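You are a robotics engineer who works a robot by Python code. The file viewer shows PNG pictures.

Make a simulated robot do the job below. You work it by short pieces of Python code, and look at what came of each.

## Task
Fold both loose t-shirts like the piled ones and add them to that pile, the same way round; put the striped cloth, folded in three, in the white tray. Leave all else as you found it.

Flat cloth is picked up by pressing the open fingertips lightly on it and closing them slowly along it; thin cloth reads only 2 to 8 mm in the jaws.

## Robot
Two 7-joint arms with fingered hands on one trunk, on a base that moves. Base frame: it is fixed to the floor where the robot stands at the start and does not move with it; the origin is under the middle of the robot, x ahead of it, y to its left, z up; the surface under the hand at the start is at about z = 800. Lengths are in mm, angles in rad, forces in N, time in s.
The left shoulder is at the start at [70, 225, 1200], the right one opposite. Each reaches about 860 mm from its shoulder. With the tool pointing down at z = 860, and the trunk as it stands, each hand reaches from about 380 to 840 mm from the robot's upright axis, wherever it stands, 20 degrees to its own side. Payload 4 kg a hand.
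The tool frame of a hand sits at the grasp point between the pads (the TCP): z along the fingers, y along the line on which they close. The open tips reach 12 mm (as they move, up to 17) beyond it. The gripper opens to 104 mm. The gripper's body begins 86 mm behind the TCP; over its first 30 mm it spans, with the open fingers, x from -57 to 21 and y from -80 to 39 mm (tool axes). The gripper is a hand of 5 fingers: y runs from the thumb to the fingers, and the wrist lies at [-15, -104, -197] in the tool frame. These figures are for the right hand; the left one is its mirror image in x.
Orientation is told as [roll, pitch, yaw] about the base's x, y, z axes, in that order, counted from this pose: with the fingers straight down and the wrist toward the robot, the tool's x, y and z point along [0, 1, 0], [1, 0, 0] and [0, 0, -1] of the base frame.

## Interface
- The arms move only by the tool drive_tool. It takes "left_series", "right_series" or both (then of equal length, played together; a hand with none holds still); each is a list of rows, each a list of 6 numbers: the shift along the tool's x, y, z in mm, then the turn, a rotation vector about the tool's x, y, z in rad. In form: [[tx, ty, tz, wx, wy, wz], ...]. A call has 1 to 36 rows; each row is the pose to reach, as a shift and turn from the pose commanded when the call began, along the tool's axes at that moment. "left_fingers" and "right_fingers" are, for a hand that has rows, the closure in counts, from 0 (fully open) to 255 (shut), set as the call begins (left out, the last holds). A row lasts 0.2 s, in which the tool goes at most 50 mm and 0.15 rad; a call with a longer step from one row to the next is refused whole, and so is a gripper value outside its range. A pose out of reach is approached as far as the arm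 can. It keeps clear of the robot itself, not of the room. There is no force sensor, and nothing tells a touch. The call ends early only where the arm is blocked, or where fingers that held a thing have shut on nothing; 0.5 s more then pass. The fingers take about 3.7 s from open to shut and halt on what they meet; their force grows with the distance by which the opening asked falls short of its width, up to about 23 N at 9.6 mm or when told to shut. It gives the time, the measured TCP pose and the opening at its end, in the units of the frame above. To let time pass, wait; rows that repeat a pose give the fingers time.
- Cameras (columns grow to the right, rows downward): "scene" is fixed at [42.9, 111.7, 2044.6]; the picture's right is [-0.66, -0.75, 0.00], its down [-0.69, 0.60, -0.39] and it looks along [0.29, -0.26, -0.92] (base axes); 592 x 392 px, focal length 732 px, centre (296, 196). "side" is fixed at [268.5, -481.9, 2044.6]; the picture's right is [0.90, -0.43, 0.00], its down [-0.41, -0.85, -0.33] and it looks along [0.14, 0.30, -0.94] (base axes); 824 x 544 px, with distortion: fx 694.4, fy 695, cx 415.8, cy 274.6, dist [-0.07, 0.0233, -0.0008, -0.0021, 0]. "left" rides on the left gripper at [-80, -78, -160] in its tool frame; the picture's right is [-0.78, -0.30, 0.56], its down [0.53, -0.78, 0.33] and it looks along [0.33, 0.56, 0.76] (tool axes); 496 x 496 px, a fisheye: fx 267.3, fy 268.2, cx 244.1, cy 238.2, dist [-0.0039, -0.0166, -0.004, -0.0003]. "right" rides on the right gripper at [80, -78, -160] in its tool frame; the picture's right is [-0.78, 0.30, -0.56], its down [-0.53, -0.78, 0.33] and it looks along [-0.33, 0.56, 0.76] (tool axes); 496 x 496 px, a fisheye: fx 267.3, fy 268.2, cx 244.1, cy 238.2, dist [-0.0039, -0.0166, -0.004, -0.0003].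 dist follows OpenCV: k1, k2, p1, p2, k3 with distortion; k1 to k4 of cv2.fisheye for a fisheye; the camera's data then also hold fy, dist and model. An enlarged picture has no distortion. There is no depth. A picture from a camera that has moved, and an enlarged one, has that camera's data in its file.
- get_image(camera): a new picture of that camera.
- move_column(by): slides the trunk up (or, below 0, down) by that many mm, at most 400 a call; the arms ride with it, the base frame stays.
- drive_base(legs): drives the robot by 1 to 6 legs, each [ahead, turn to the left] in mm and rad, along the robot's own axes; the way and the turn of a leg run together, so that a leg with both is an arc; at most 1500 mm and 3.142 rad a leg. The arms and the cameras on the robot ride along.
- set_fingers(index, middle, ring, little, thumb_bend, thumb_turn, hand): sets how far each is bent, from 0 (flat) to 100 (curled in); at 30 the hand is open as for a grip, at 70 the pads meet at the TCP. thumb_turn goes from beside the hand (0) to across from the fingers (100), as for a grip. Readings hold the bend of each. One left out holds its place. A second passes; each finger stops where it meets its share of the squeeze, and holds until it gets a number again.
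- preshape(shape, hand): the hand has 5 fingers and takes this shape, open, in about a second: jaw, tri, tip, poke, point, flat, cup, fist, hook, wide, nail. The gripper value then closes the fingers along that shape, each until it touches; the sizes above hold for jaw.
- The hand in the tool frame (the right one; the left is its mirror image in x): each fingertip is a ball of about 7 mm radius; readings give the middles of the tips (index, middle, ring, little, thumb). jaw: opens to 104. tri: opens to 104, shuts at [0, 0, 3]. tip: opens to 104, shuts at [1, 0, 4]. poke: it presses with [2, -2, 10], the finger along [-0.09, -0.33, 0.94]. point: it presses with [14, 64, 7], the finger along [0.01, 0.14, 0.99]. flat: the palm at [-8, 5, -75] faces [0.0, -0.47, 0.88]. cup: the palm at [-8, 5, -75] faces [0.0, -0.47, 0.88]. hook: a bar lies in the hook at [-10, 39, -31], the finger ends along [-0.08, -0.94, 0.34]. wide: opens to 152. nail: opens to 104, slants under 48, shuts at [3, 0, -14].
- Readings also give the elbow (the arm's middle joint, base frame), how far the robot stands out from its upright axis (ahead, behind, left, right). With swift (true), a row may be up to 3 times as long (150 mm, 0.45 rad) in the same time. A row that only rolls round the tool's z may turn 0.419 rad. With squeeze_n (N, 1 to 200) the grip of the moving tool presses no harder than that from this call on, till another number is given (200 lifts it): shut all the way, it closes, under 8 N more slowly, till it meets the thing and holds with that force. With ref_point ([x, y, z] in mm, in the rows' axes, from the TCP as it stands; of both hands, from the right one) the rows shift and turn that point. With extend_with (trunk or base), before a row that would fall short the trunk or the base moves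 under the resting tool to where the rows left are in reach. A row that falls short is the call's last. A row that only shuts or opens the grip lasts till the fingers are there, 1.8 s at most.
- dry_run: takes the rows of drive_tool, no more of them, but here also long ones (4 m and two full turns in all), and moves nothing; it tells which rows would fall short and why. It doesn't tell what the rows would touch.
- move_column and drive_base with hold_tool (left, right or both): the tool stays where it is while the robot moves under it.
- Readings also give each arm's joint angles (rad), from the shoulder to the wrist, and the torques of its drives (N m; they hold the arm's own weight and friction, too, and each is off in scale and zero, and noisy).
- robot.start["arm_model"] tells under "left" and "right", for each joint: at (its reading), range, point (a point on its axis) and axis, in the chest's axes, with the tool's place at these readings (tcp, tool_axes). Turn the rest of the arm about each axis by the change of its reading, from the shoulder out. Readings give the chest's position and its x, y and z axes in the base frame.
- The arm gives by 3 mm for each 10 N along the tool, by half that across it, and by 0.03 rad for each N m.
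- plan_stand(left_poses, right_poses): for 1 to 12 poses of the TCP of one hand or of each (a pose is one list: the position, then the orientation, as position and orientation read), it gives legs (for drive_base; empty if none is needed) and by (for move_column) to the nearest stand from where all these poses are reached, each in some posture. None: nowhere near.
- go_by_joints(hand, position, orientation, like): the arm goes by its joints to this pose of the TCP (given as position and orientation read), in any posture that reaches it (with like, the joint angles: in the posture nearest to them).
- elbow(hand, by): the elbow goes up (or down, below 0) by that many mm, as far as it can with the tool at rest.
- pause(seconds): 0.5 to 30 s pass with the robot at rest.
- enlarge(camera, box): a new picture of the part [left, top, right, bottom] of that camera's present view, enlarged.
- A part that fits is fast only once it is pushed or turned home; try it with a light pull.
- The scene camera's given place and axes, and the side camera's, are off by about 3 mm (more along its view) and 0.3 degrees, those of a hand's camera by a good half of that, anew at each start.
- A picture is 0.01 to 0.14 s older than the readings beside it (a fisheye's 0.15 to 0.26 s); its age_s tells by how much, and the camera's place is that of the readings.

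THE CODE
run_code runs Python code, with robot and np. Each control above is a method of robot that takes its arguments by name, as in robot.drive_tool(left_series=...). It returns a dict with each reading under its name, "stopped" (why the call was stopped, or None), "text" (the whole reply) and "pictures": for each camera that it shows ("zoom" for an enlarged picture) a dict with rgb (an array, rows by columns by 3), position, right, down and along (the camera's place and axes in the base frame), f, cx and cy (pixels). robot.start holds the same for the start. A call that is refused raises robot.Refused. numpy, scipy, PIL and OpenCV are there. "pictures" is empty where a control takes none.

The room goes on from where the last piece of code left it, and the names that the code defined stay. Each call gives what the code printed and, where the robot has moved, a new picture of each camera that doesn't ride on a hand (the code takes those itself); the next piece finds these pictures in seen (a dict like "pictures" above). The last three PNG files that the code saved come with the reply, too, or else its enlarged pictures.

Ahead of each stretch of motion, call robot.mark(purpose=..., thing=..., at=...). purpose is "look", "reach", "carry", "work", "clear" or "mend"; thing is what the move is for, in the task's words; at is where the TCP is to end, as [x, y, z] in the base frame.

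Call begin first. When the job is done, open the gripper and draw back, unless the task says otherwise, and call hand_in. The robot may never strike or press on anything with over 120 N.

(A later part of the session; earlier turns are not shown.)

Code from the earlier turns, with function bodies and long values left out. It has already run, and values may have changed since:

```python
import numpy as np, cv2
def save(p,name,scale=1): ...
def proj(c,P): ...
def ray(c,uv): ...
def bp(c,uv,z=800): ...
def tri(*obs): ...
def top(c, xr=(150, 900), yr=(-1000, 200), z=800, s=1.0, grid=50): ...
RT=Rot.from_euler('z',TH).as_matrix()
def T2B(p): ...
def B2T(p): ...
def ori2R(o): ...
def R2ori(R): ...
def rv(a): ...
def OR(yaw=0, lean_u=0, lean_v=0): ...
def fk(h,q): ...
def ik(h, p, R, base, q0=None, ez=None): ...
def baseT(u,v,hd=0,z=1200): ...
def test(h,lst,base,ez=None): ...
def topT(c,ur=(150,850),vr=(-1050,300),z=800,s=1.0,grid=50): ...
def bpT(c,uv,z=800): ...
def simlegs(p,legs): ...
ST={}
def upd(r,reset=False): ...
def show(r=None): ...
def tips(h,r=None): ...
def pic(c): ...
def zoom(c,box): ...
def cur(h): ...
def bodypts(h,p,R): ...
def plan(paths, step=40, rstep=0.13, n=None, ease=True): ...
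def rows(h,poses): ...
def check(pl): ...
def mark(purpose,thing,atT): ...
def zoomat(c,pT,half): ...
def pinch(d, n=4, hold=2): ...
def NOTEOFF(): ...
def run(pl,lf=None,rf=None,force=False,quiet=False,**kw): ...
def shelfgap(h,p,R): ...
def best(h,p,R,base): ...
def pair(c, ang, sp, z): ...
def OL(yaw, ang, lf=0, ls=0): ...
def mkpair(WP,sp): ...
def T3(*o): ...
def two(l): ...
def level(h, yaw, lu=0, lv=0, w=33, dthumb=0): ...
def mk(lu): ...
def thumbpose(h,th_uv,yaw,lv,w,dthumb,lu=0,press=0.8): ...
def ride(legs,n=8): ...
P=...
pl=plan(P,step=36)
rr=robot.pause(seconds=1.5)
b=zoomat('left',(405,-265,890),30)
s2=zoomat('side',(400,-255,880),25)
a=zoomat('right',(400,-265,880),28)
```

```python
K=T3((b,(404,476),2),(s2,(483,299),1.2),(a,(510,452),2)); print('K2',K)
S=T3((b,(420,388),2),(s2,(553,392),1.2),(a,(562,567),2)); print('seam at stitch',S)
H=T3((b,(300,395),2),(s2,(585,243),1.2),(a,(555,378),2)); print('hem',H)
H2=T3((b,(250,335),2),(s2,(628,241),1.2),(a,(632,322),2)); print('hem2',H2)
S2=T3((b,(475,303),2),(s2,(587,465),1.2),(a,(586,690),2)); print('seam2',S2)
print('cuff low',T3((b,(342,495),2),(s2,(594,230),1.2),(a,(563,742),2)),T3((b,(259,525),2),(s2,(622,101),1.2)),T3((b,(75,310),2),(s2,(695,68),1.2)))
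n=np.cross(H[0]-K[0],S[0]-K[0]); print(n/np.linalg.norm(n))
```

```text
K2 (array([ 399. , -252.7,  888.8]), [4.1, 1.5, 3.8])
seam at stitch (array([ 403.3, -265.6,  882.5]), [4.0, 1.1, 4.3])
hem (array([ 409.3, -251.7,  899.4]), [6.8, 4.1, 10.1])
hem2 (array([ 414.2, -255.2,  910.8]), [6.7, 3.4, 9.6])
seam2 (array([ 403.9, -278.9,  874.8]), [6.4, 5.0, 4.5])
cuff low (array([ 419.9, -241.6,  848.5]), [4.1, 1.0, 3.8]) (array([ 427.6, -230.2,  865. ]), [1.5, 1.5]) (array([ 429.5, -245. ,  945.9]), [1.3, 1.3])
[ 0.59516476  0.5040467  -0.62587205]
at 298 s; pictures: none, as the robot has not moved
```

```python
def YZ(y,z):
    z=np.array(z,float); z/=np.linalg.norm(z); y=np.array(y,float); y-=z*(y@z); y/=np.linalg.norm(y)
    return RT@np.column_stack([np.cross(y,z),y,z])
B0=baseT(-35,-395,-0.011)
for y,z in [((0.7,0.7,-0.1),(0.45,-0.45,-0.77)),((0.6,0.75,-0.2),(0.35,-0.45,-0.82)),((0.5,0.85,-0.1),(0.6,-0.4,-0.7)),((0.4,0.9,0),(0.6,-0.27,-0.75))]:
    best('right',(405,-262,890),YZ(y,z),B0)
best('right',(380,-440,890),YZ((0,1,-0.1),(0.65,0,-0.75)),B0)
best('right',(400,-380,890),YZ((0.3,0.95,-0.1),(0.6,-0.2,-0.75)),B0)
best('left',(430,-430,1210),OR(-20,22,-5),B0)
best('left',(450,-430,1210),OR(-10,22,0),B0)
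```

```text
right (405, -262, 890) err 0 margin 0.27 [ 1.05 -0.13 -1.62  1.72  0.18 -1.73  0.61] el [ 314. -562. 1037.] wr [ 255. -258. 1056.]
right (405, -262, 890) err 0 margin 0.29 [ 1.14 -0.11 -1.59  1.69  0.44 -1.65  0.55] el [ 329. -568. 1063.] wr [ 284. -261. 1078.]
right (405, -262, 890) err 0 margin 0.33 [ 1.03 -0.07 -1.64  1.79  0.11 -1.63  0.4 ] el [ 313. -582. 1030.] wr [ 246. -279. 1046.]
right (405, -262, 890) err 0 margin 0.43 [ 0.98  0.03 -1.58  1.87  0.09 -1.49  0.36] el [ 306. -613. 1015.] wr [ 254. -309. 1048.]
right (380, -440, 890) err 0 margin 0.17 [ 0.42  0.68 -0.93  2.34  0.5  -1.07 -0.64] el [ 150. -816.  961.] wr [ 267. -543. 1053.]
right (400, -380, 890) err 0 margin 0.31 [ 1.18  0.45 -1.73  2.2   0.23 -1.27  0.38] el [ 312. -749. 1080.] wr [ 263. -443. 1056.]
left (430, -430, 1210) err 0 margin 0.36 [ 2.17  0.42 -1.59  2.15  1.11 -1.36  1.51] el [ 295.  -56. 1373.] wr [ 271. -365. 1353.]
left (450, -430, 1210) err 0 margin 0.47 [ 2.2   0.32 -1.63  2.04  1.13 -1.48  1.6 ] el [ 298.  -88. 1386.] wr [ 283. -397. 1355.]
at 298 s; pictures: none, as the robot has not moved
```

```python
Rk=YZ((0.6,0.74,-0.3),(0.42,-0.58,-0.70))
zk=B2T(Rk[:,2]); yk=B2T(Rk[:,1]); xk=B2T(Rk[:,0]); print(xk,yk,zk)
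gk=np.array([408,-268,890.])
best('right',gk,Rk,B0); best('right',gk-zk*50,Rk,B0)
P={'right':[((335,-470,920),OR(48,15,5)),((325,-320,935),YZ((0.6,0.78,-0.15),(0.45,-0.35,-0.8))),((345,-235,935),Rk),(gk-zk*52,Rk)]}
pl=plan(P,step=36)
ok=check(pl)
# distance of the right hand's body to the hanging shirt axis and the left hand
pL,RL=cur('left')
print(min(np.linalg.norm(a_-b_)-ra-rb for p,R in pl['right'] for a_,ra in bodypts('right',p,R) for b_,rb in bodypts('left',pL,RL)))
for p,R in pl['right']: print(np.round(p),np.round(p+B2T(R@np.array([-15,45,-40]))),np.round(p+B2T(R@np.array([-50,35,-25]))))
```

```text
[-0.69223629  0.29410039 -0.65902495] [ 0.58728312  0.76029221 -0.27758653] [ 0.41941323 -0.5791897  -0.69902205]
right [ 408. -268.  890.] err 0 margin 0.22 [ 1.17 -0.19 -1.66  1.61  0.43 -1.74  0.47] el [ 328. -544. 1073.] wr [ 274. -238. 1067.]
right [ 387.0293384  -239.04051494  924.95110266] err 0 margin 0.11 [ 1.21 -0.29 -1.62  1.59  0.48 -1.82  0.47] el [ 324. -511. 1091.] wr [ 253. -209. 1102.]
right 14 rows; shelf gap 199
right hand would fall short: row 4, 5, 6, 7, 8 (row 4: joint 4 at its end (1 is at the shoulder); short by 17.0 mm and 0.035 rad; another posture of the arm reaches the last pose; with extend_with the robot looks for a place from which the rows are in reach)
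117.13580860955355
[ 364. -584.  907.] [ 399. -575.  958.] [ 419. -603.  939.]
[ 353. -552.  911.] [ 387. -540.  962.] [ 407. -569.  945.]
[ 344. -520.  914.] [ 376. -505.  966.] [ 398. -534.  951.]
[ 337. -488.  918.] [ 368. -470.  969.] [ 390. -499.  956.]
[ 333. -456.  922.] [ 362. -434.  972.] [ 385. -464.  962.]
[ 330. -424.  926.] [ 356. -395.  975.] [ 380. -426.  969.]
[ 328. -392.  930.] [ 350. -358.  977.] [ 375. -388.  975.]
[ 326. -359.  933.] [ 346. -320.  977.] [ 371. -350.  980.]
[ 325. -327.  935.] [ 343. -283.  975.] [ 368. -312.  982.]
[ 327. -290.  935.] [ 345. -242.  970.] [ 370. -270.  981.]
[ 335. -250.  935.] [ 354. -199.  965.] [ 379. -226.  978.]
[ 348. -235.  935.] [ 368. -182.  960.] [ 392. -209.  975.]
[ 372. -236.  930.] [ 392. -183.  955.] [ 417. -210.  970.]
[ 386. -238.  926.] [ 406. -185.  952.] [ 431. -211.  967.]
at 298 s; pictures: scene, side
```

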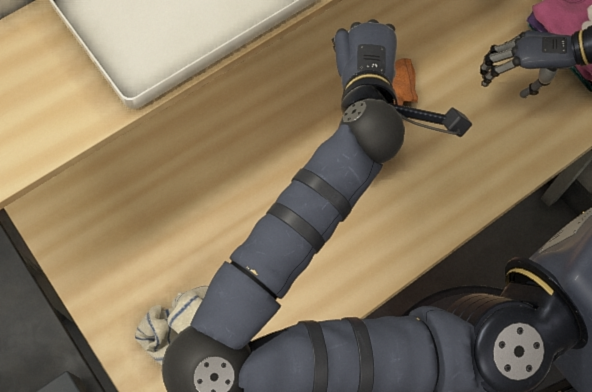

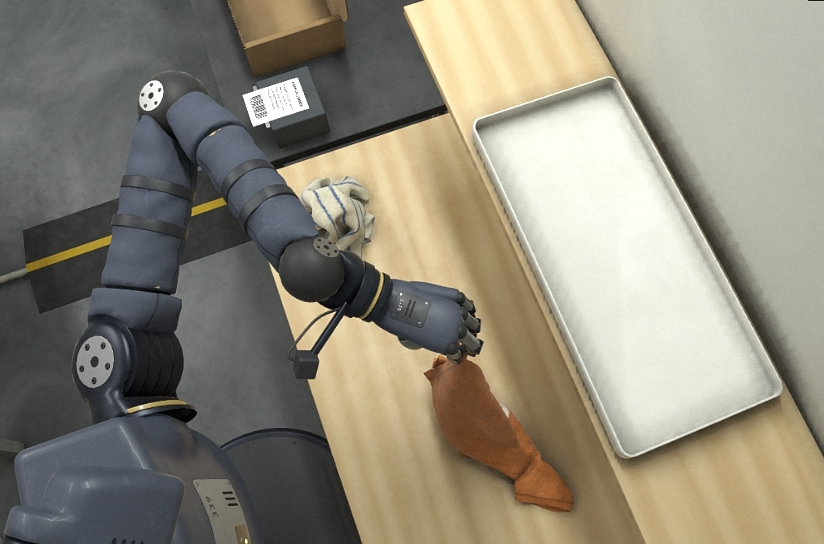

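```python
P={'right':[((340,-470,905),OR(52,0,0)),((338,-330,915),OR(55,4,-14)),((352,-240,928),YZ((0.6,0.76,-0.2),(0.36,-0.52,-0.77))),(gk-zk*52,Rk)]}
pl=plan(P,step=36)
ok=check(pl)
for p,R in pl['right']: print(np.round(p),np.round(p+B2T(R@np.array([-15,45,-40]))),np.round(p+B2T(R@np.array([-55,35,-25]))),np.round(p+B2T(R@np.array([-58,0,-90]))))
```

```text
right 14 rows; shelf gap 198
every row is in reach
[ 364. -583.  905.] [ 400. -574.  955.] [ 424. -605.  935.] [ 392. -646.  987.]
[ 354. -550.  905.] [ 391. -535.  952.] [ 415. -567.  934.] [ 387. -605.  991.]
[ 346. -516.  905.] [ 384. -497.  949.] [ 409. -529.  932.] [ 384. -564.  993.]
[ 341. -483.  905.] [ 380. -458.  946.] [ 405. -491.  931.] [ 385. -522.  995.]
[ 339. -448.  905.] [ 378. -420.  945.] [ 404. -453.  931.] [ 385. -480.  997.]
[ 339. -412.  907.] [ 377. -381.  946.] [ 403. -415.  934.] [ 383. -438. 1002.]
[ 338. -377.  910.] [ 375. -343.  947.] [ 402. -376.  938.] [ 381. -396. 1007.]
[ 338. -344.  914.] [ 374. -307.  949.] [ 401. -341.  943.] [ 380. -357. 1011.]
[ 338. -313.  917.] [ 372. -274.  951.] [ 400. -308.  949.] [ 374. -319. 1018.]
[ 340. -282.  922.] [ 371. -239.  955.] [ 399. -273.  958.] [ 368. -278. 1025.]
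[ 345. -255.  926.] [ 372. -209.  958.] [ 400. -242.  966.] [ 363. -241. 1030.]
[ 351. -240.  928.] [ 375. -192.  958.] [ 403. -223.  972.] [ 360. -217. 1032.]
[ 371. -238.  927.] [ 392. -187.  954.] [ 420. -216.  971.] [ 376. -207. 1030.]
[ 386. -238.  926.] [ 406. -185.  952.] [ 434. -213.  970.] [ 389. -203. 1027.]
at 298 s; pictures: scene, side
```

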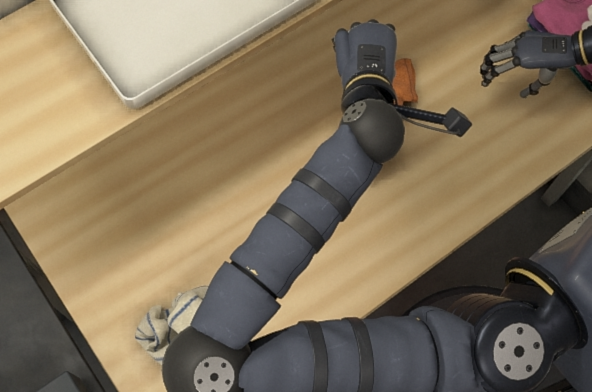

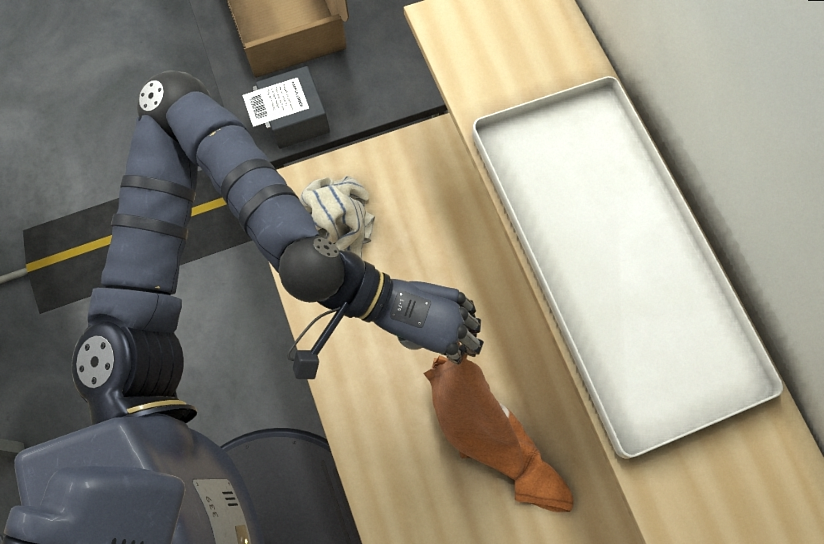

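```python
mark('reach','orange t-shirt: second hem corner',gk)
rr=robot.preshape(shape='tip',hand='right'); upd(rr)
print(rr['right_fingertips'],rr['right_bend'],rr['right_grip_width'])
P={'right':[((332,-470,905),OR(52,-3,0)),((328,-330,915),OR(55,2,-14)),((348,-240,928),YZ((0.6,0.76,-0.2),(0.36,-0.52,-0.77))),(gk-zk*52,Rk)]}
pl=plan(P,step=36)
ok=check(pl)
```

```text
[[-0.9, 57.7, 2.5], [-8.5, -3.2, -45.6], [-24.7, -8.1, -52.5], [-36.1, -8.8, -56.4], [0.2, -58.9, 2.3]] [31.0, 92.0, 93.0, 93.0, 33.0, 98.0] 94.0
right 14 rows; shelf gap 199
every row is in reach
at 299 s; pictures: scene, side
```

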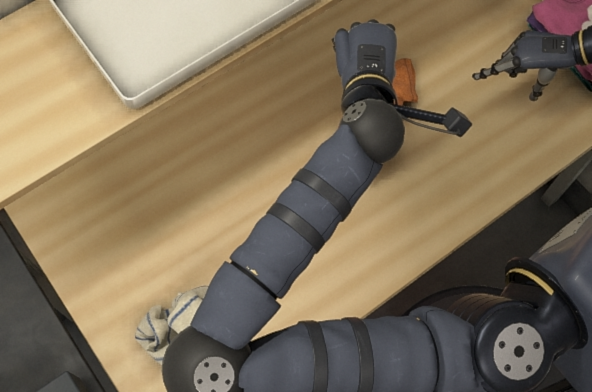

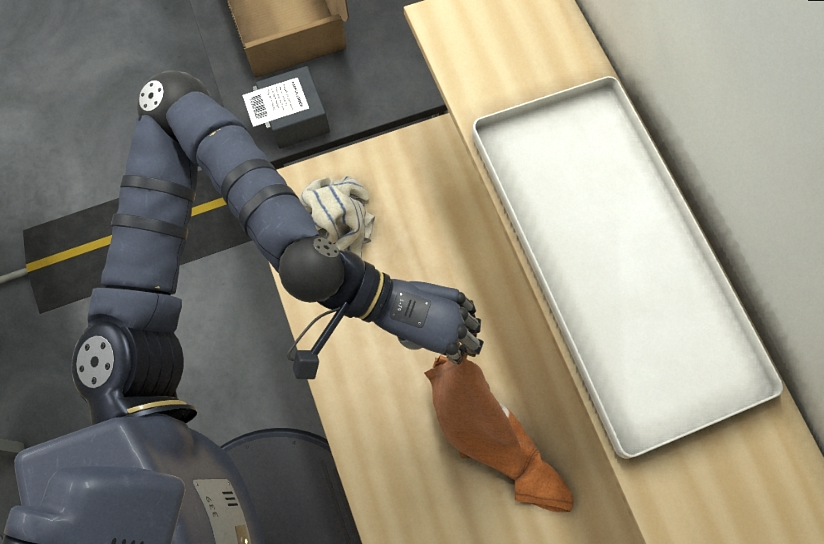

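```python
run(pl,rf=191)
print(np.round(tips('right'),1).tolist())
a=zoomat('right',gk,75); save(a['rgb'],'a.png',2)
b=zoomat('left',(405,-255,895),36); save(b['rgb'],'b.png',2)
s2=zoomat('side',(400,-255,890),28); save(s2['rgb'],'c.png',1.2)
```

```text
t 302.5 stopped None base [ -35. -395.] -0.011 chest z 1200.2
left [ 424.4 -299.3 1190.4] dev [-0.6  0.7  0.4] w 0.0 el [ 191.  113. 1273.] q [ 2.01  1.09 -1.57  2.36  1.21 -0.85  0.84]
right [ 385.9 -237.1  926.8] dev [-0.3  0.8  0.5] w 25.9 el [ 329. -507. 1108.] q [ 1.28 -0.29 -1.66  1.59  0.56 -1.79  0.53]
[[399.7, -223.7, 918.3], [370.4, -215.7, 966.7], [376.1, -217.7, 984.5], [381.5, -219.0, 995.6], [374.1, -255.3, 931.0]]
at 303 s; pictures: scene, side, a.png, b.png, c.png
```

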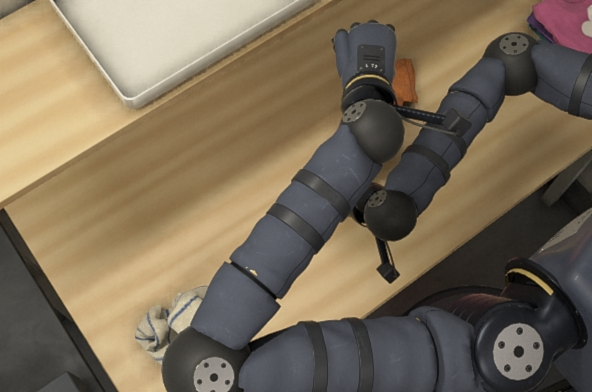

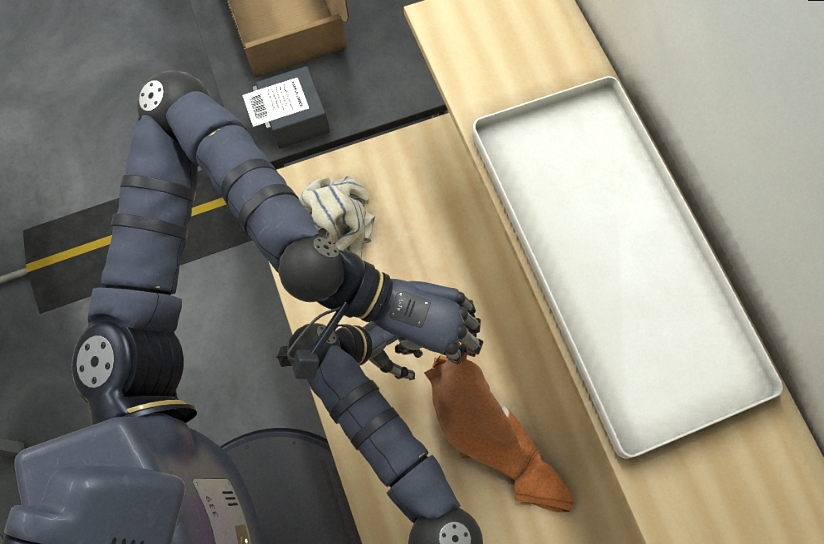

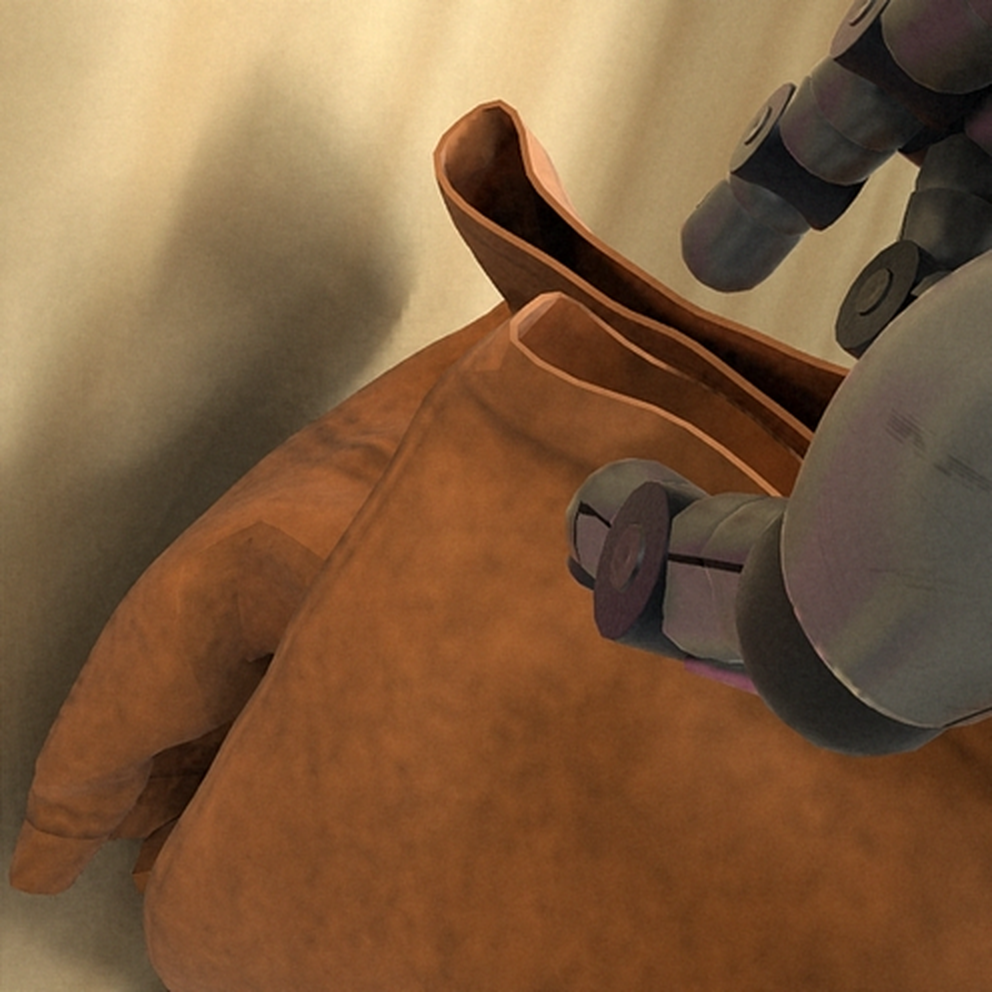

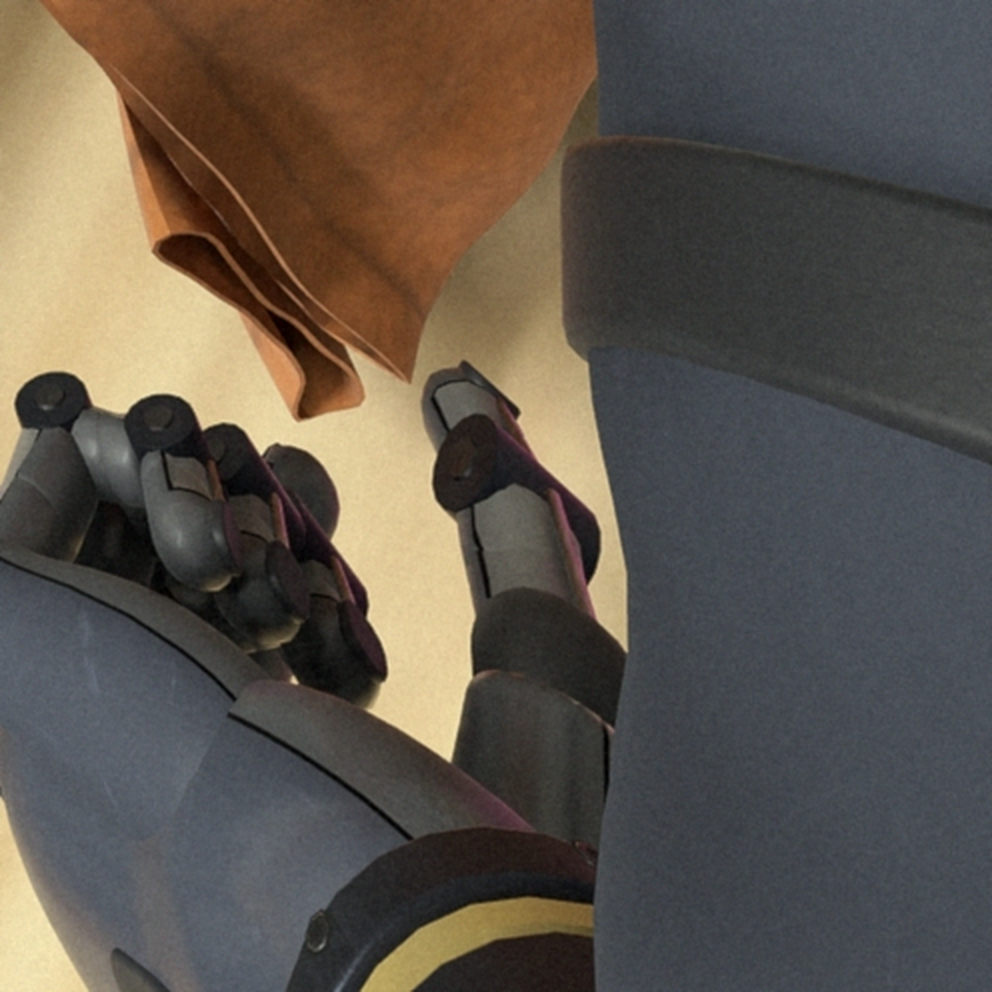

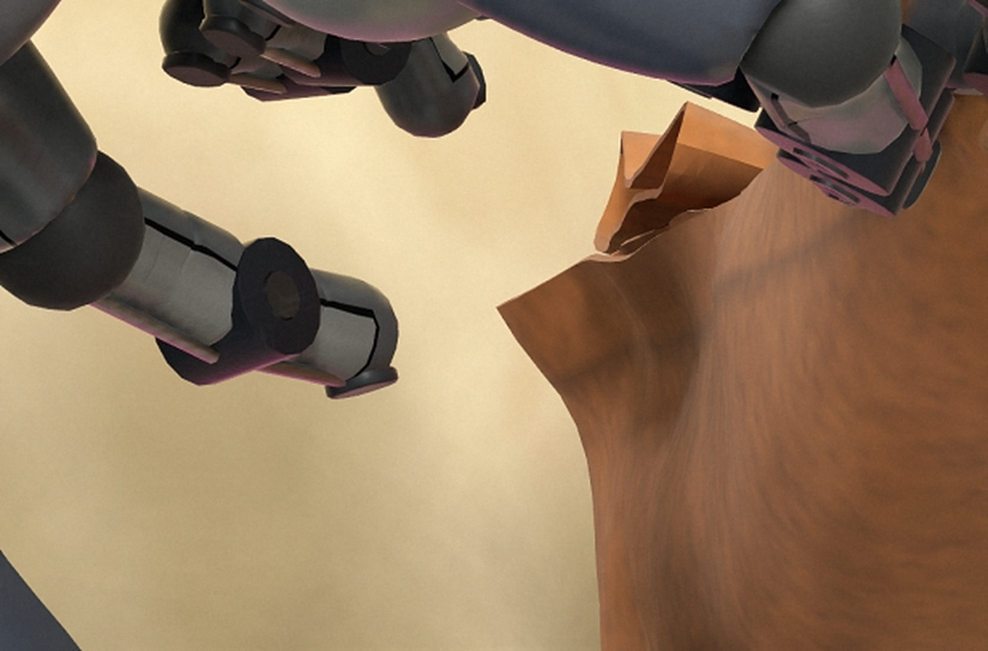

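```python
def poly(P,n=200):
    P=np.array(P,float); t=np.r_[0,np.cumsum(np.linalg.norm(np.diff(P,axis=0),axis=1))]; s=np.linspace(0,t[-1],n)
    return np.column_stack([np.interp(s,t,P[:,0]),np.interp(s,t,P[:,1])])
def curve(c1,P1,s1,c2,P2,s2_):
    out=[]
    for q in P1:
        r=[T3((c1,q,s1),(c2,w,s2_)) for w in poly(P2,80)]
        k=int(np.argmin([x[1][0] for x in r])); out.append((r[k][0],r[k][1][0]))
    return out
p,R=cur('right'); p=B2T(ST['right_position'])
def tool(q): return np.round(R.T@T2B(np.array(q)-p),1)
print('K',[ (x:=T3((a,(530,305),2),c),tool(x[0])) for c in ((b,(411,381),2),(s2,(498,306),1.2))])
print('thumb',T3((a,(612,510),2),(b,(452,395),2)),T3((a,(612,510),2),(s2,(355,322),1.2)),'index',T3((a,(730,245),2),(s2,(430,92),1.2)),T3((a,(730,245),2),(b,(300,480),2)))
for nm,P1,P2,P3 in [('outer',[(545,370),(600,390),(690,425),(780,495)],[(411,381),(360,335),(310,295),(270,245),(240,190),(170,125)],[(498,306),(580,262),(600,262),(630,256),(665,230),(720,205)]),
                 ('inner',[(590,312),(650,355),(720,385),(770,430)],[(411,381),(350,347),(300,297),(250,250),(200,190)],[(498,306),(590,256),(620,252),(660,228),(690,210)]),
                 ('cuff',[(437,155),(445,190),(500,235),(600,295),(700,345),(810,435)],[(362,400),(345,347),(315,325),(265,290),(215,240),(165,237)],[(597,248),(610,205),(630,192),(660,188),(680,120)])]:
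    print(nm)
    for (x,e),(x2,e2) in zip(curve(a,P1,2,b,P2,2),curve(a,P1,2,s2,P3,1.2)): print('  ',x,e,tool(x),'|',x2,e2,tool(x2))
```

```text
K [((array([ 407.8, -252.1,  879.2]), [2.6, 2.6]), array([11.8, 14.7, 51.1])), ((array([ 401.8, -248.6,  883.8]), [1.3, 1.3]), array([13.9, 12.6, 43.4]))]
thumb (array([ 386.1, -259.9,  917.5]), [1.0, 1.0]) (array([ 377.1, -253.9,  922.9]), [2.5, 2.5]) index (array([ 400.2, -224.1,  914.2]), [1.3, 1.3]) (array([ 406.3, -227.3,  910.5]), [0.3, 0.3])
outer
   [ 402.5 -255.1  890.2] 0.2 [ 7.3  6.2 43. ] | [ 399.8 -252.6  892.5] 1.5 [ 8.4  5.9 38.8]
   [ 407.7 -255.9  897.2] 0.0 [-1.1  6.8 40.7] | [ 400.2 -252.9  901.5] 0.0 [ 2.1  3.4 32.8]
   [ 414.6 -256.7  909.8] 0.1 [-14.4   6.7  35.3] | [ 407.3 -253.9  913.4] 0.1 [-10.9   3.5  28.1]
   [ 412.8 -258.7  927.9] 0.0 [-25.7  -0.9  23. ] | [ 407.5 -256.6  930. ] 0.1 [-22.8  -3.   18.1]
inner
   [ 429.  -253.3  878.4] 0.0 [-2.7 26.5 61.3] | [ 414.8 -248.4  886.9] 0.0 [ 3.  19.5 46.5]
   [ 427.7 -254.5  892.6] 0.0 [-11.5  20.8  51.5] | [ 416.5 -250.6  898.6] 0.0 [-6.6 15.6 40.4]
   [ 438.  -257.1  901.3] 0.0 [-25.1  22.5  51.3] | [ 423.7 -252.1  908.1] 0.0 [-18.3  16.   37.6]
   [ 431.9 -257.8  915. ] 0.0 [-30.2  14.6  39.5] | [ 422.2 -254.2  919.2] 0.0 [-25.2  10.5  30.4]
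cuff
   [ 451.4 -247.   820. ] 0.0 [ 22.1  60.6 107.9] | [ 422.3 -238.7  843.1] 0.0 [29.5 43.4 74.7]
   [ 432.  -246.6  839.5] 0.0 [22.8 44.1 85.9] | [ 420.5 -241.8  849.1] 1.3 [25.9 38.3 71.5]
   [ 422.5 -246.3  860.8] 0.0 [15.5 32.8 66.8] | [ 419.2 -244.2  863.6] 1.1 [16.5 31.7 62.2]
   [ 430.8 -250.4  878.2] 0.0 [-3.  29.8 60.5] | [ 418.2 -246.4  885.6] 0.1 [ 2.1 23.4 47.7]
   [ 435.  -251.6  896.9] 0.0 [-18.6  26.1  49.9] | [ 419.1 -246.4  904.8] 0.1 [-11.2  18.6  34.7]
   [ 426.9 -253.7  923.6] 0.0 [-31.2  12.4  29. ] | [ 417.2 -250.2  927.5] 0.0 [-26.    8.3  20.2]
at 303 s; pictures: none, as the robot has not moved
```

```python
p,R=cur('right')
def tp(t): return p+B2T(R@np.array(t,float))
pl=plan({'right':[(tp((22,2,26)),R),(tp((24,2,52)),R),(tp((14,2,57)),R),(tp((3,2,57)),R)]},step=14)
if check(pl):
    run(pl,rf=204)
    print(np.round(tips('right'),1).tolist())
    a=zoomat('right',cur('right')[0],65); save(a['rgb'],'a.png',2)
    b=zoomat('left',(405,-255,895),36); save(b['rgb'],'b.png',2)
    s2=zoomat('side',(400,-255,890),28); save(s2['rgb'],'c.png',1.2)
```

```text
right 8 rows; shelf gap 205
every row is in reach
t 305.2 stopped None base [ -35. -395.] -0.011 chest z 1199.7
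left [ 424.6 -299.4 1190.1] dev [-0.4  0.6  0.1] w 0.0 el [ 191.  113. 1273.] q [ 2.01  1.09 -1.57  2.35  1.21 -0.85  0.84]
right [ 408.9 -268.2  884.1] dev [-0.3  0.3  0.1] w 20.7 el [ 318. -545. 1050.] q [ 1.09 -0.17 -1.61  1.61  0.34 -1.76  0.4 ]
[[421.5, -256.8, 876.4], [392.4, -246.5, 925.1], [399.2, -248.9, 941.8], [404.1, -249.6, 952.2], [399.4, -283.1, 886.6]]
at 306 s; pictures: scene, side, a.png, b.png, c.png
```

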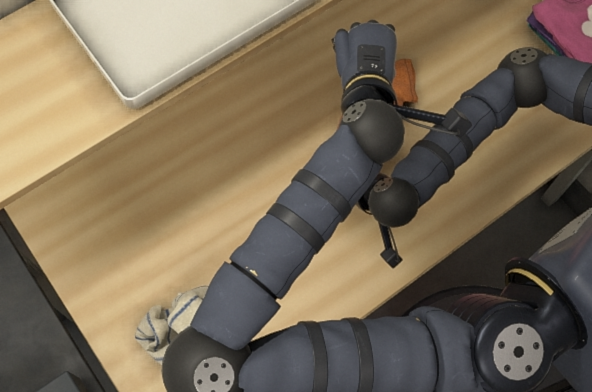

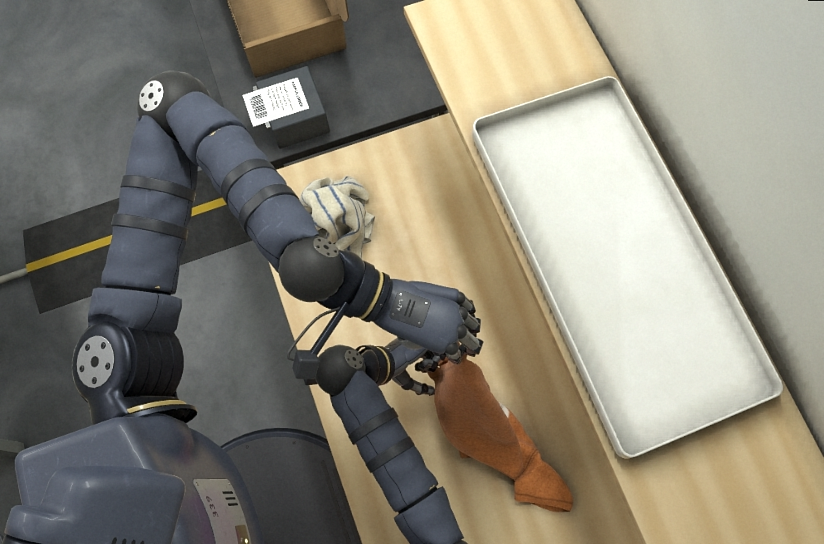

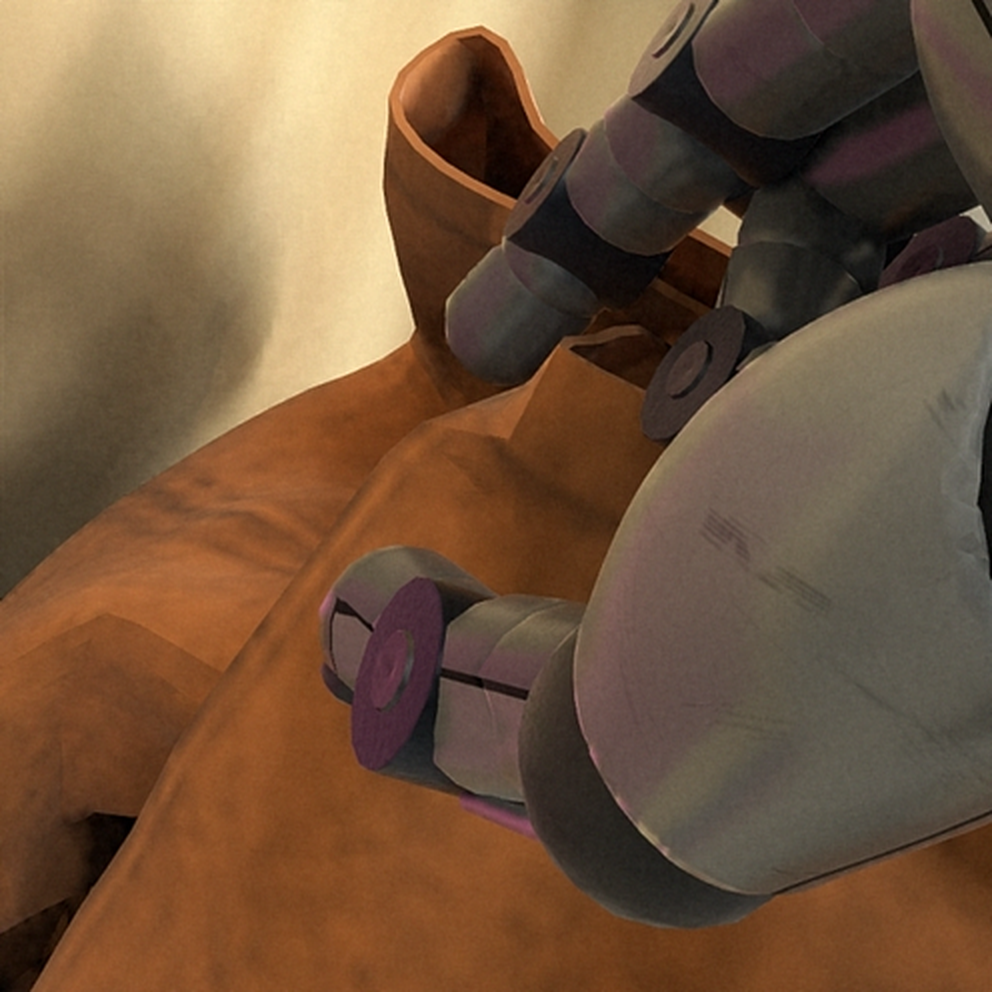

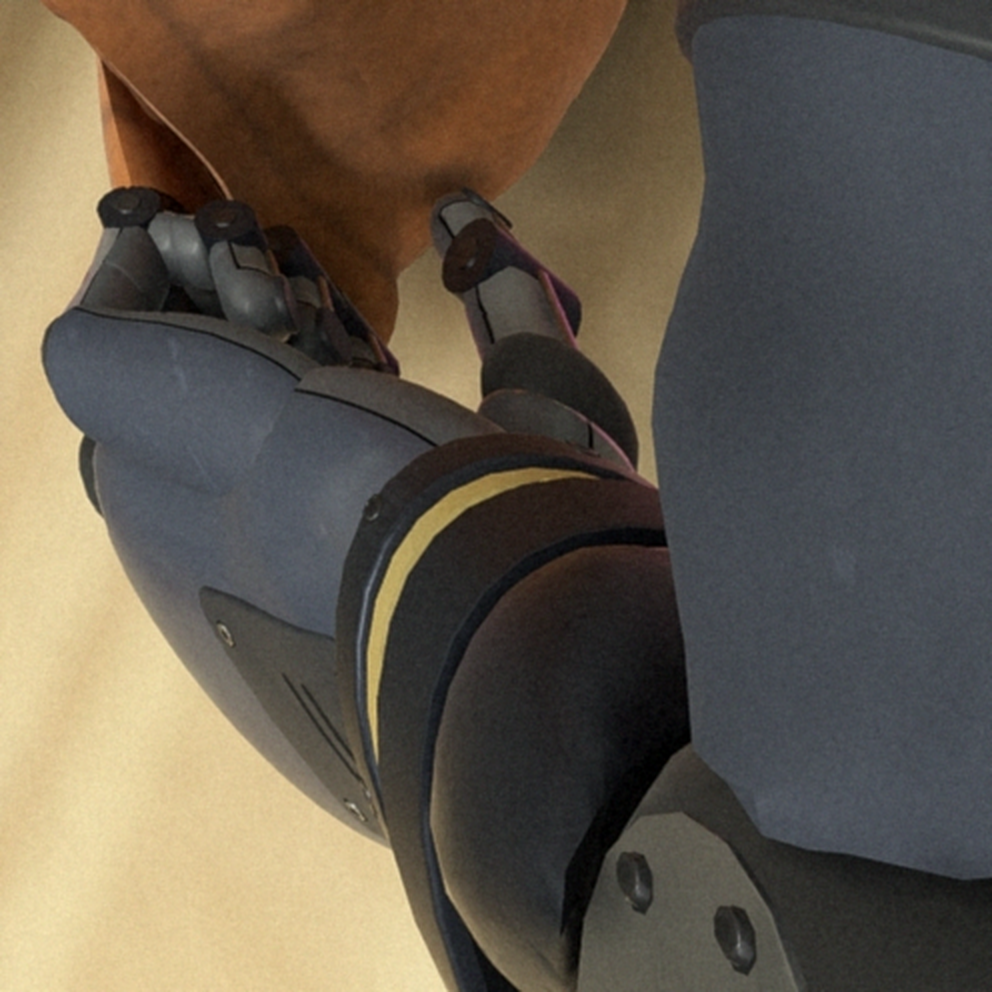

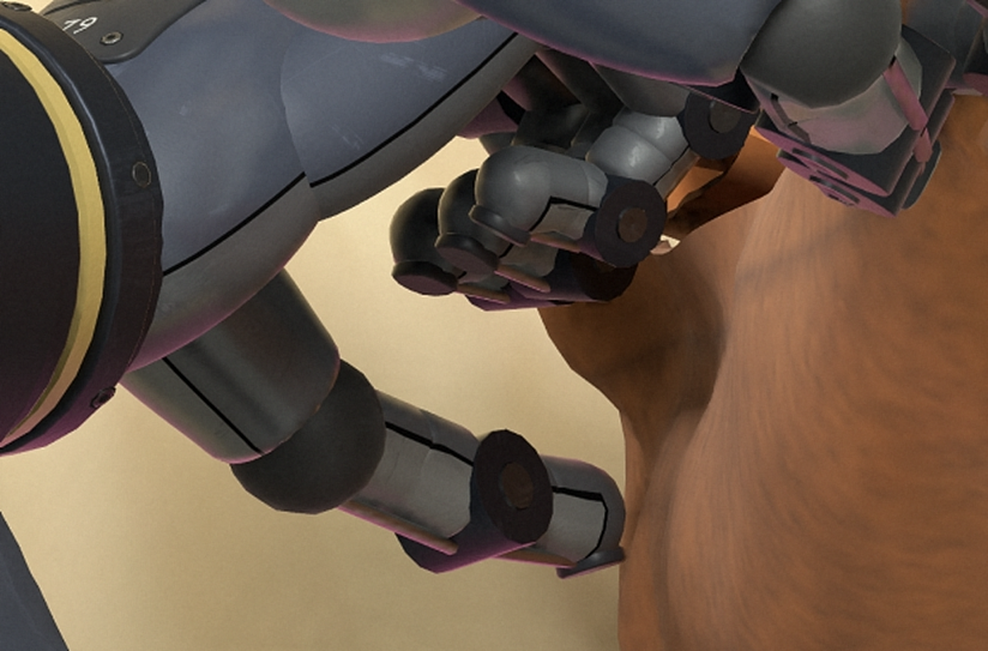

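```python
p,R=cur('right')
pl={'right':[(tp(t),R) for t in ((2,4,0),(0,7,1),(-6,7,2),(-11,6,2))]}
run(pl,quiet=True)
print(np.round(tips('right'),1).tolist())
a=zoomat('right',cur('right')[0],65); save(a['rgb'],'a.png',2)
b=zoomat('left',(410,-265,895),36); save(b['rgb'],'b.png',2)
s2=zoomat('side',(410,-265,890),28); save(s2['rgb'],'c.png',1.2)
```

```text
[[433.8, -256.5, 881.1], [404.7, -246.2, 929.8], [411.5, -248.6, 946.5], [416.4, -249.3, 956.9], [411.7, -282.8, 891.3]]
at 307 s; pictures: scene, side, a.png, b.png, c.png
```

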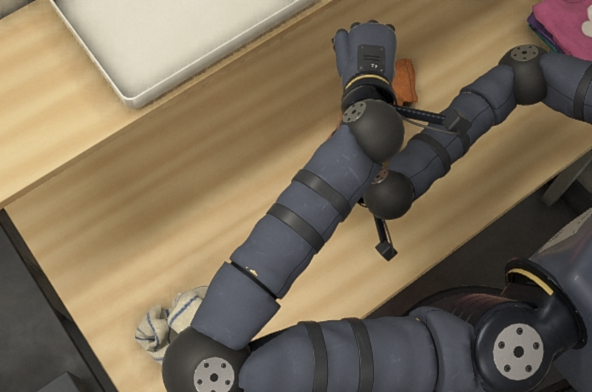

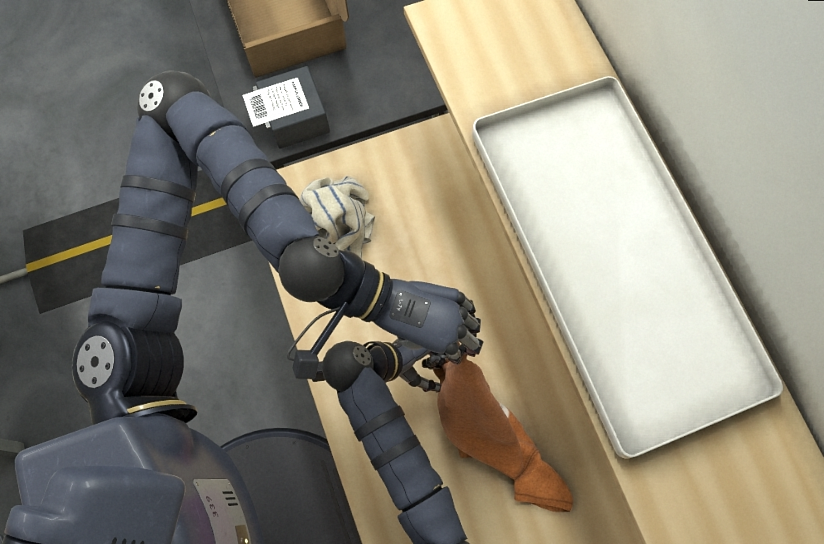

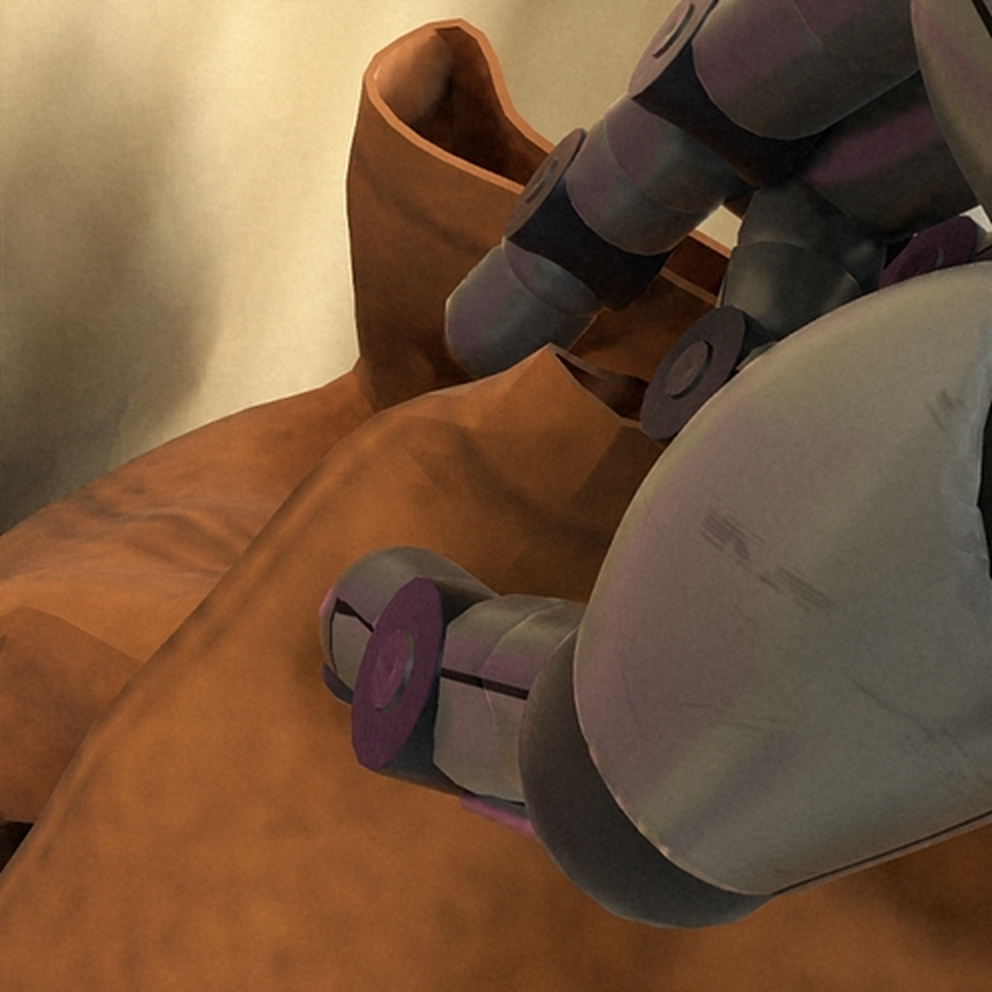

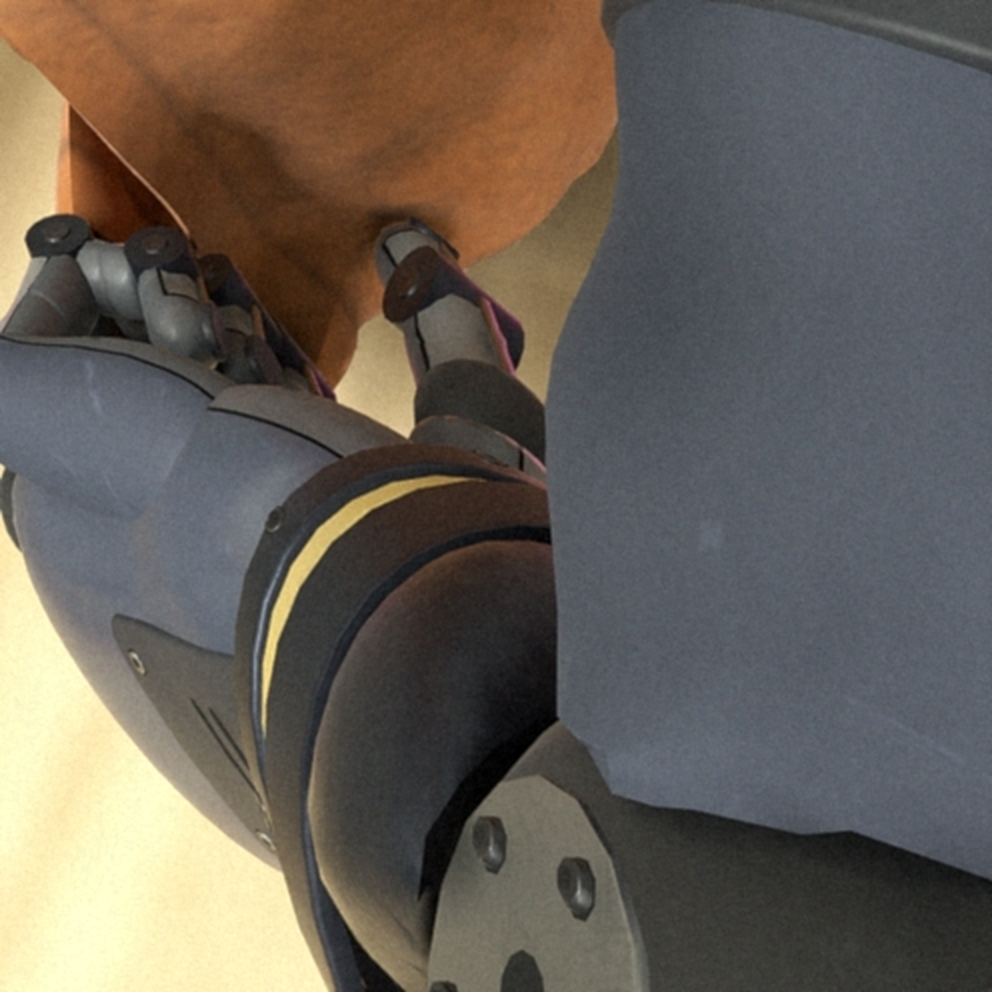

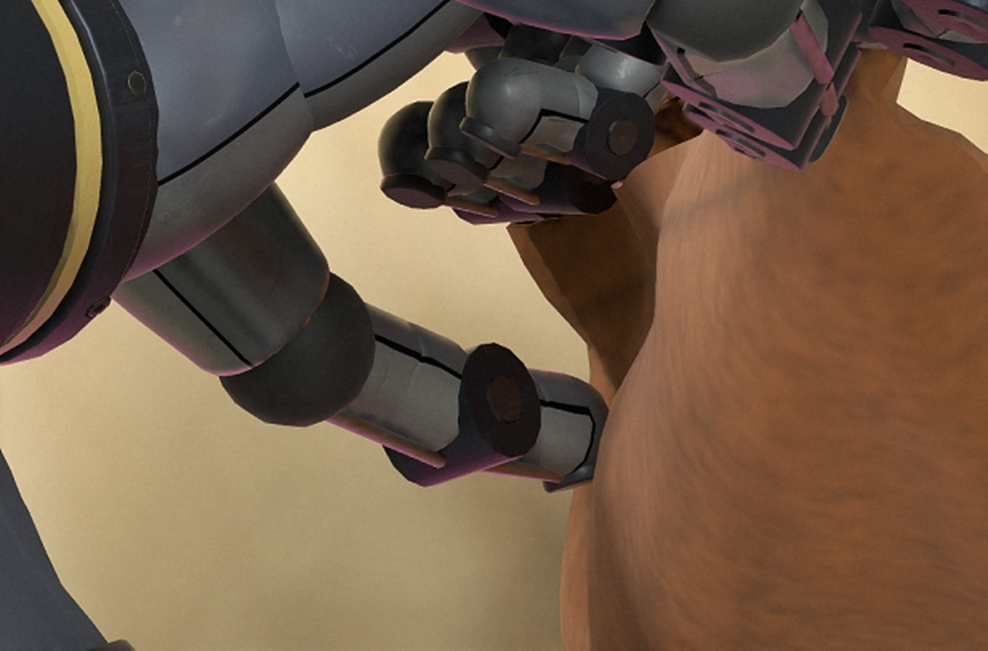

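```python
p,R=cur('right'); p=B2T(ST['right_position'])
x=T3((a,(552,345),2),(s2,(507,226),1.2)); print(x,tool(x[0]))
for x,e in curve(a,[(500,372),(440,392),(390,410),(330,450),(280,510)],2,s2,[(507,226),(560,310),(588,345),(590,400),(572,500),(560,600)],1.2): print(x,e,tool(x))
print(tool(T3((a,(395,610),2),(s2,(565,415),1.2))[0]))
for x,e in curve(a,[(500,372),(440,392),(390,410),(330,450),(280,510)],2,b,[(335,385),(357,340),(358,322),(385,315),(440,280),(470,262),(530,232)],2): print(x,e,tool(x))
print(tool(T3((a,(395,610),2),(b,(408,255),2))[0]))
```

```text
(array([ 416. , -252.3,  891.7]), [0.4, 0.4]) [  6.3   8.  -13.3]
[ 418.1 -258.1  886. ] 0.0 [ 6.9  6.4 -5. ]
[ 420.1 -263.5  879.2] 0.1 [8.4 5.3 3.7]
[ 422.3 -268.3  873. ] 0.1 [ 9.6  4.7 11.7]
[ 420.8 -275.2  868.3] 0.1 [11.7 -0.1 18.4]
[ 416.7 -282.2  867.1] 0.1 [13.3 -7.5 21.5]
[  2.8 -14.5   6.1]
[ 424.  -259.9  883.1] 0.1 [4.2 9.3 0.5]
[ 426.4 -265.3  875.9] 0.1 [5.7 8.6 9.7]
[ 428.9 -270.8  869.2] 0.1 [ 6.8  7.7 18.6]
[ 426.1 -277.   865.2] 0.1 [ 9.5  2.5 23.8]
[ 422.8 -284.8  863.4] 0.1 [10.7 -4.9 28.2]
[ -1.2 -12.7  16. ]
at 307 s; pictures: none, as the robot has not moved
```

```python
p,R=cur('right')
pinch({'right':tuple(B2T(R@np.array([-3,2,0.])))},n=2,hold=3)
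p,R=cur('right')
pl=plan({'right':[(p+[-25,-10,8],R),(p+[-45,-70,40],OR(42,12,-18))],'left':[((424,-296,1185),None),((420,-275,1165),OR(-38,20,-12))]},step=22)
if check(pl):
    mark('work','orange t-shirt: spread it out',(400,-550,1130))
    run(pl)
    a=zoomat('right',cur('right')[0],110); save(a['rgb'],'a.png',2)
    b=zoomat('left',cur('right')[0],70); save(b['rgb'],'b.png',2)
```

```text
t 308.9 stopped None base [ -35. -395.] -0.011 chest z 1199.7
left [ 424.6 -299.4 1190.1] dev [-0.4  0.6  0.1] w 0.0 el [ 191.  113. 1273.] q [ 2.01  1.09 -1.57  2.35  1.21 -0.85  0.84]
right [ 423.6 -267.2  890. ] dev [-0.8  0.5  0.4] w 0.0 el [ 320. -545. 1056.] q [ 1.11 -0.17 -1.59  1.58  0.35 -1.73  0.37]
right 7 rows; shelf gap 176
left 7 rows; shelf gap 99
hand gap 105
every row is in reach
t 310.9 stopped None base [ -35. -395.] -0.011 chest z 1200.1
left [ 419.6 -275.2 1165.6] dev [-0.4 -0.2  0.6] w 0.0 el [ 176.  124. 1262.] q [ 1.99  1.15 -1.59  2.39  1.22 -0.89  0.82]
right [ 378.9 -337.2  930.2] dev [-0.6  0.5  0.6] w 0.0 el [ 317. -649. 1035.] q [ 1.03  0.15 -1.38  2.07  0.42 -1.81  0.73]
at 311 s; pictures: scene, side, a.png, b.png
```

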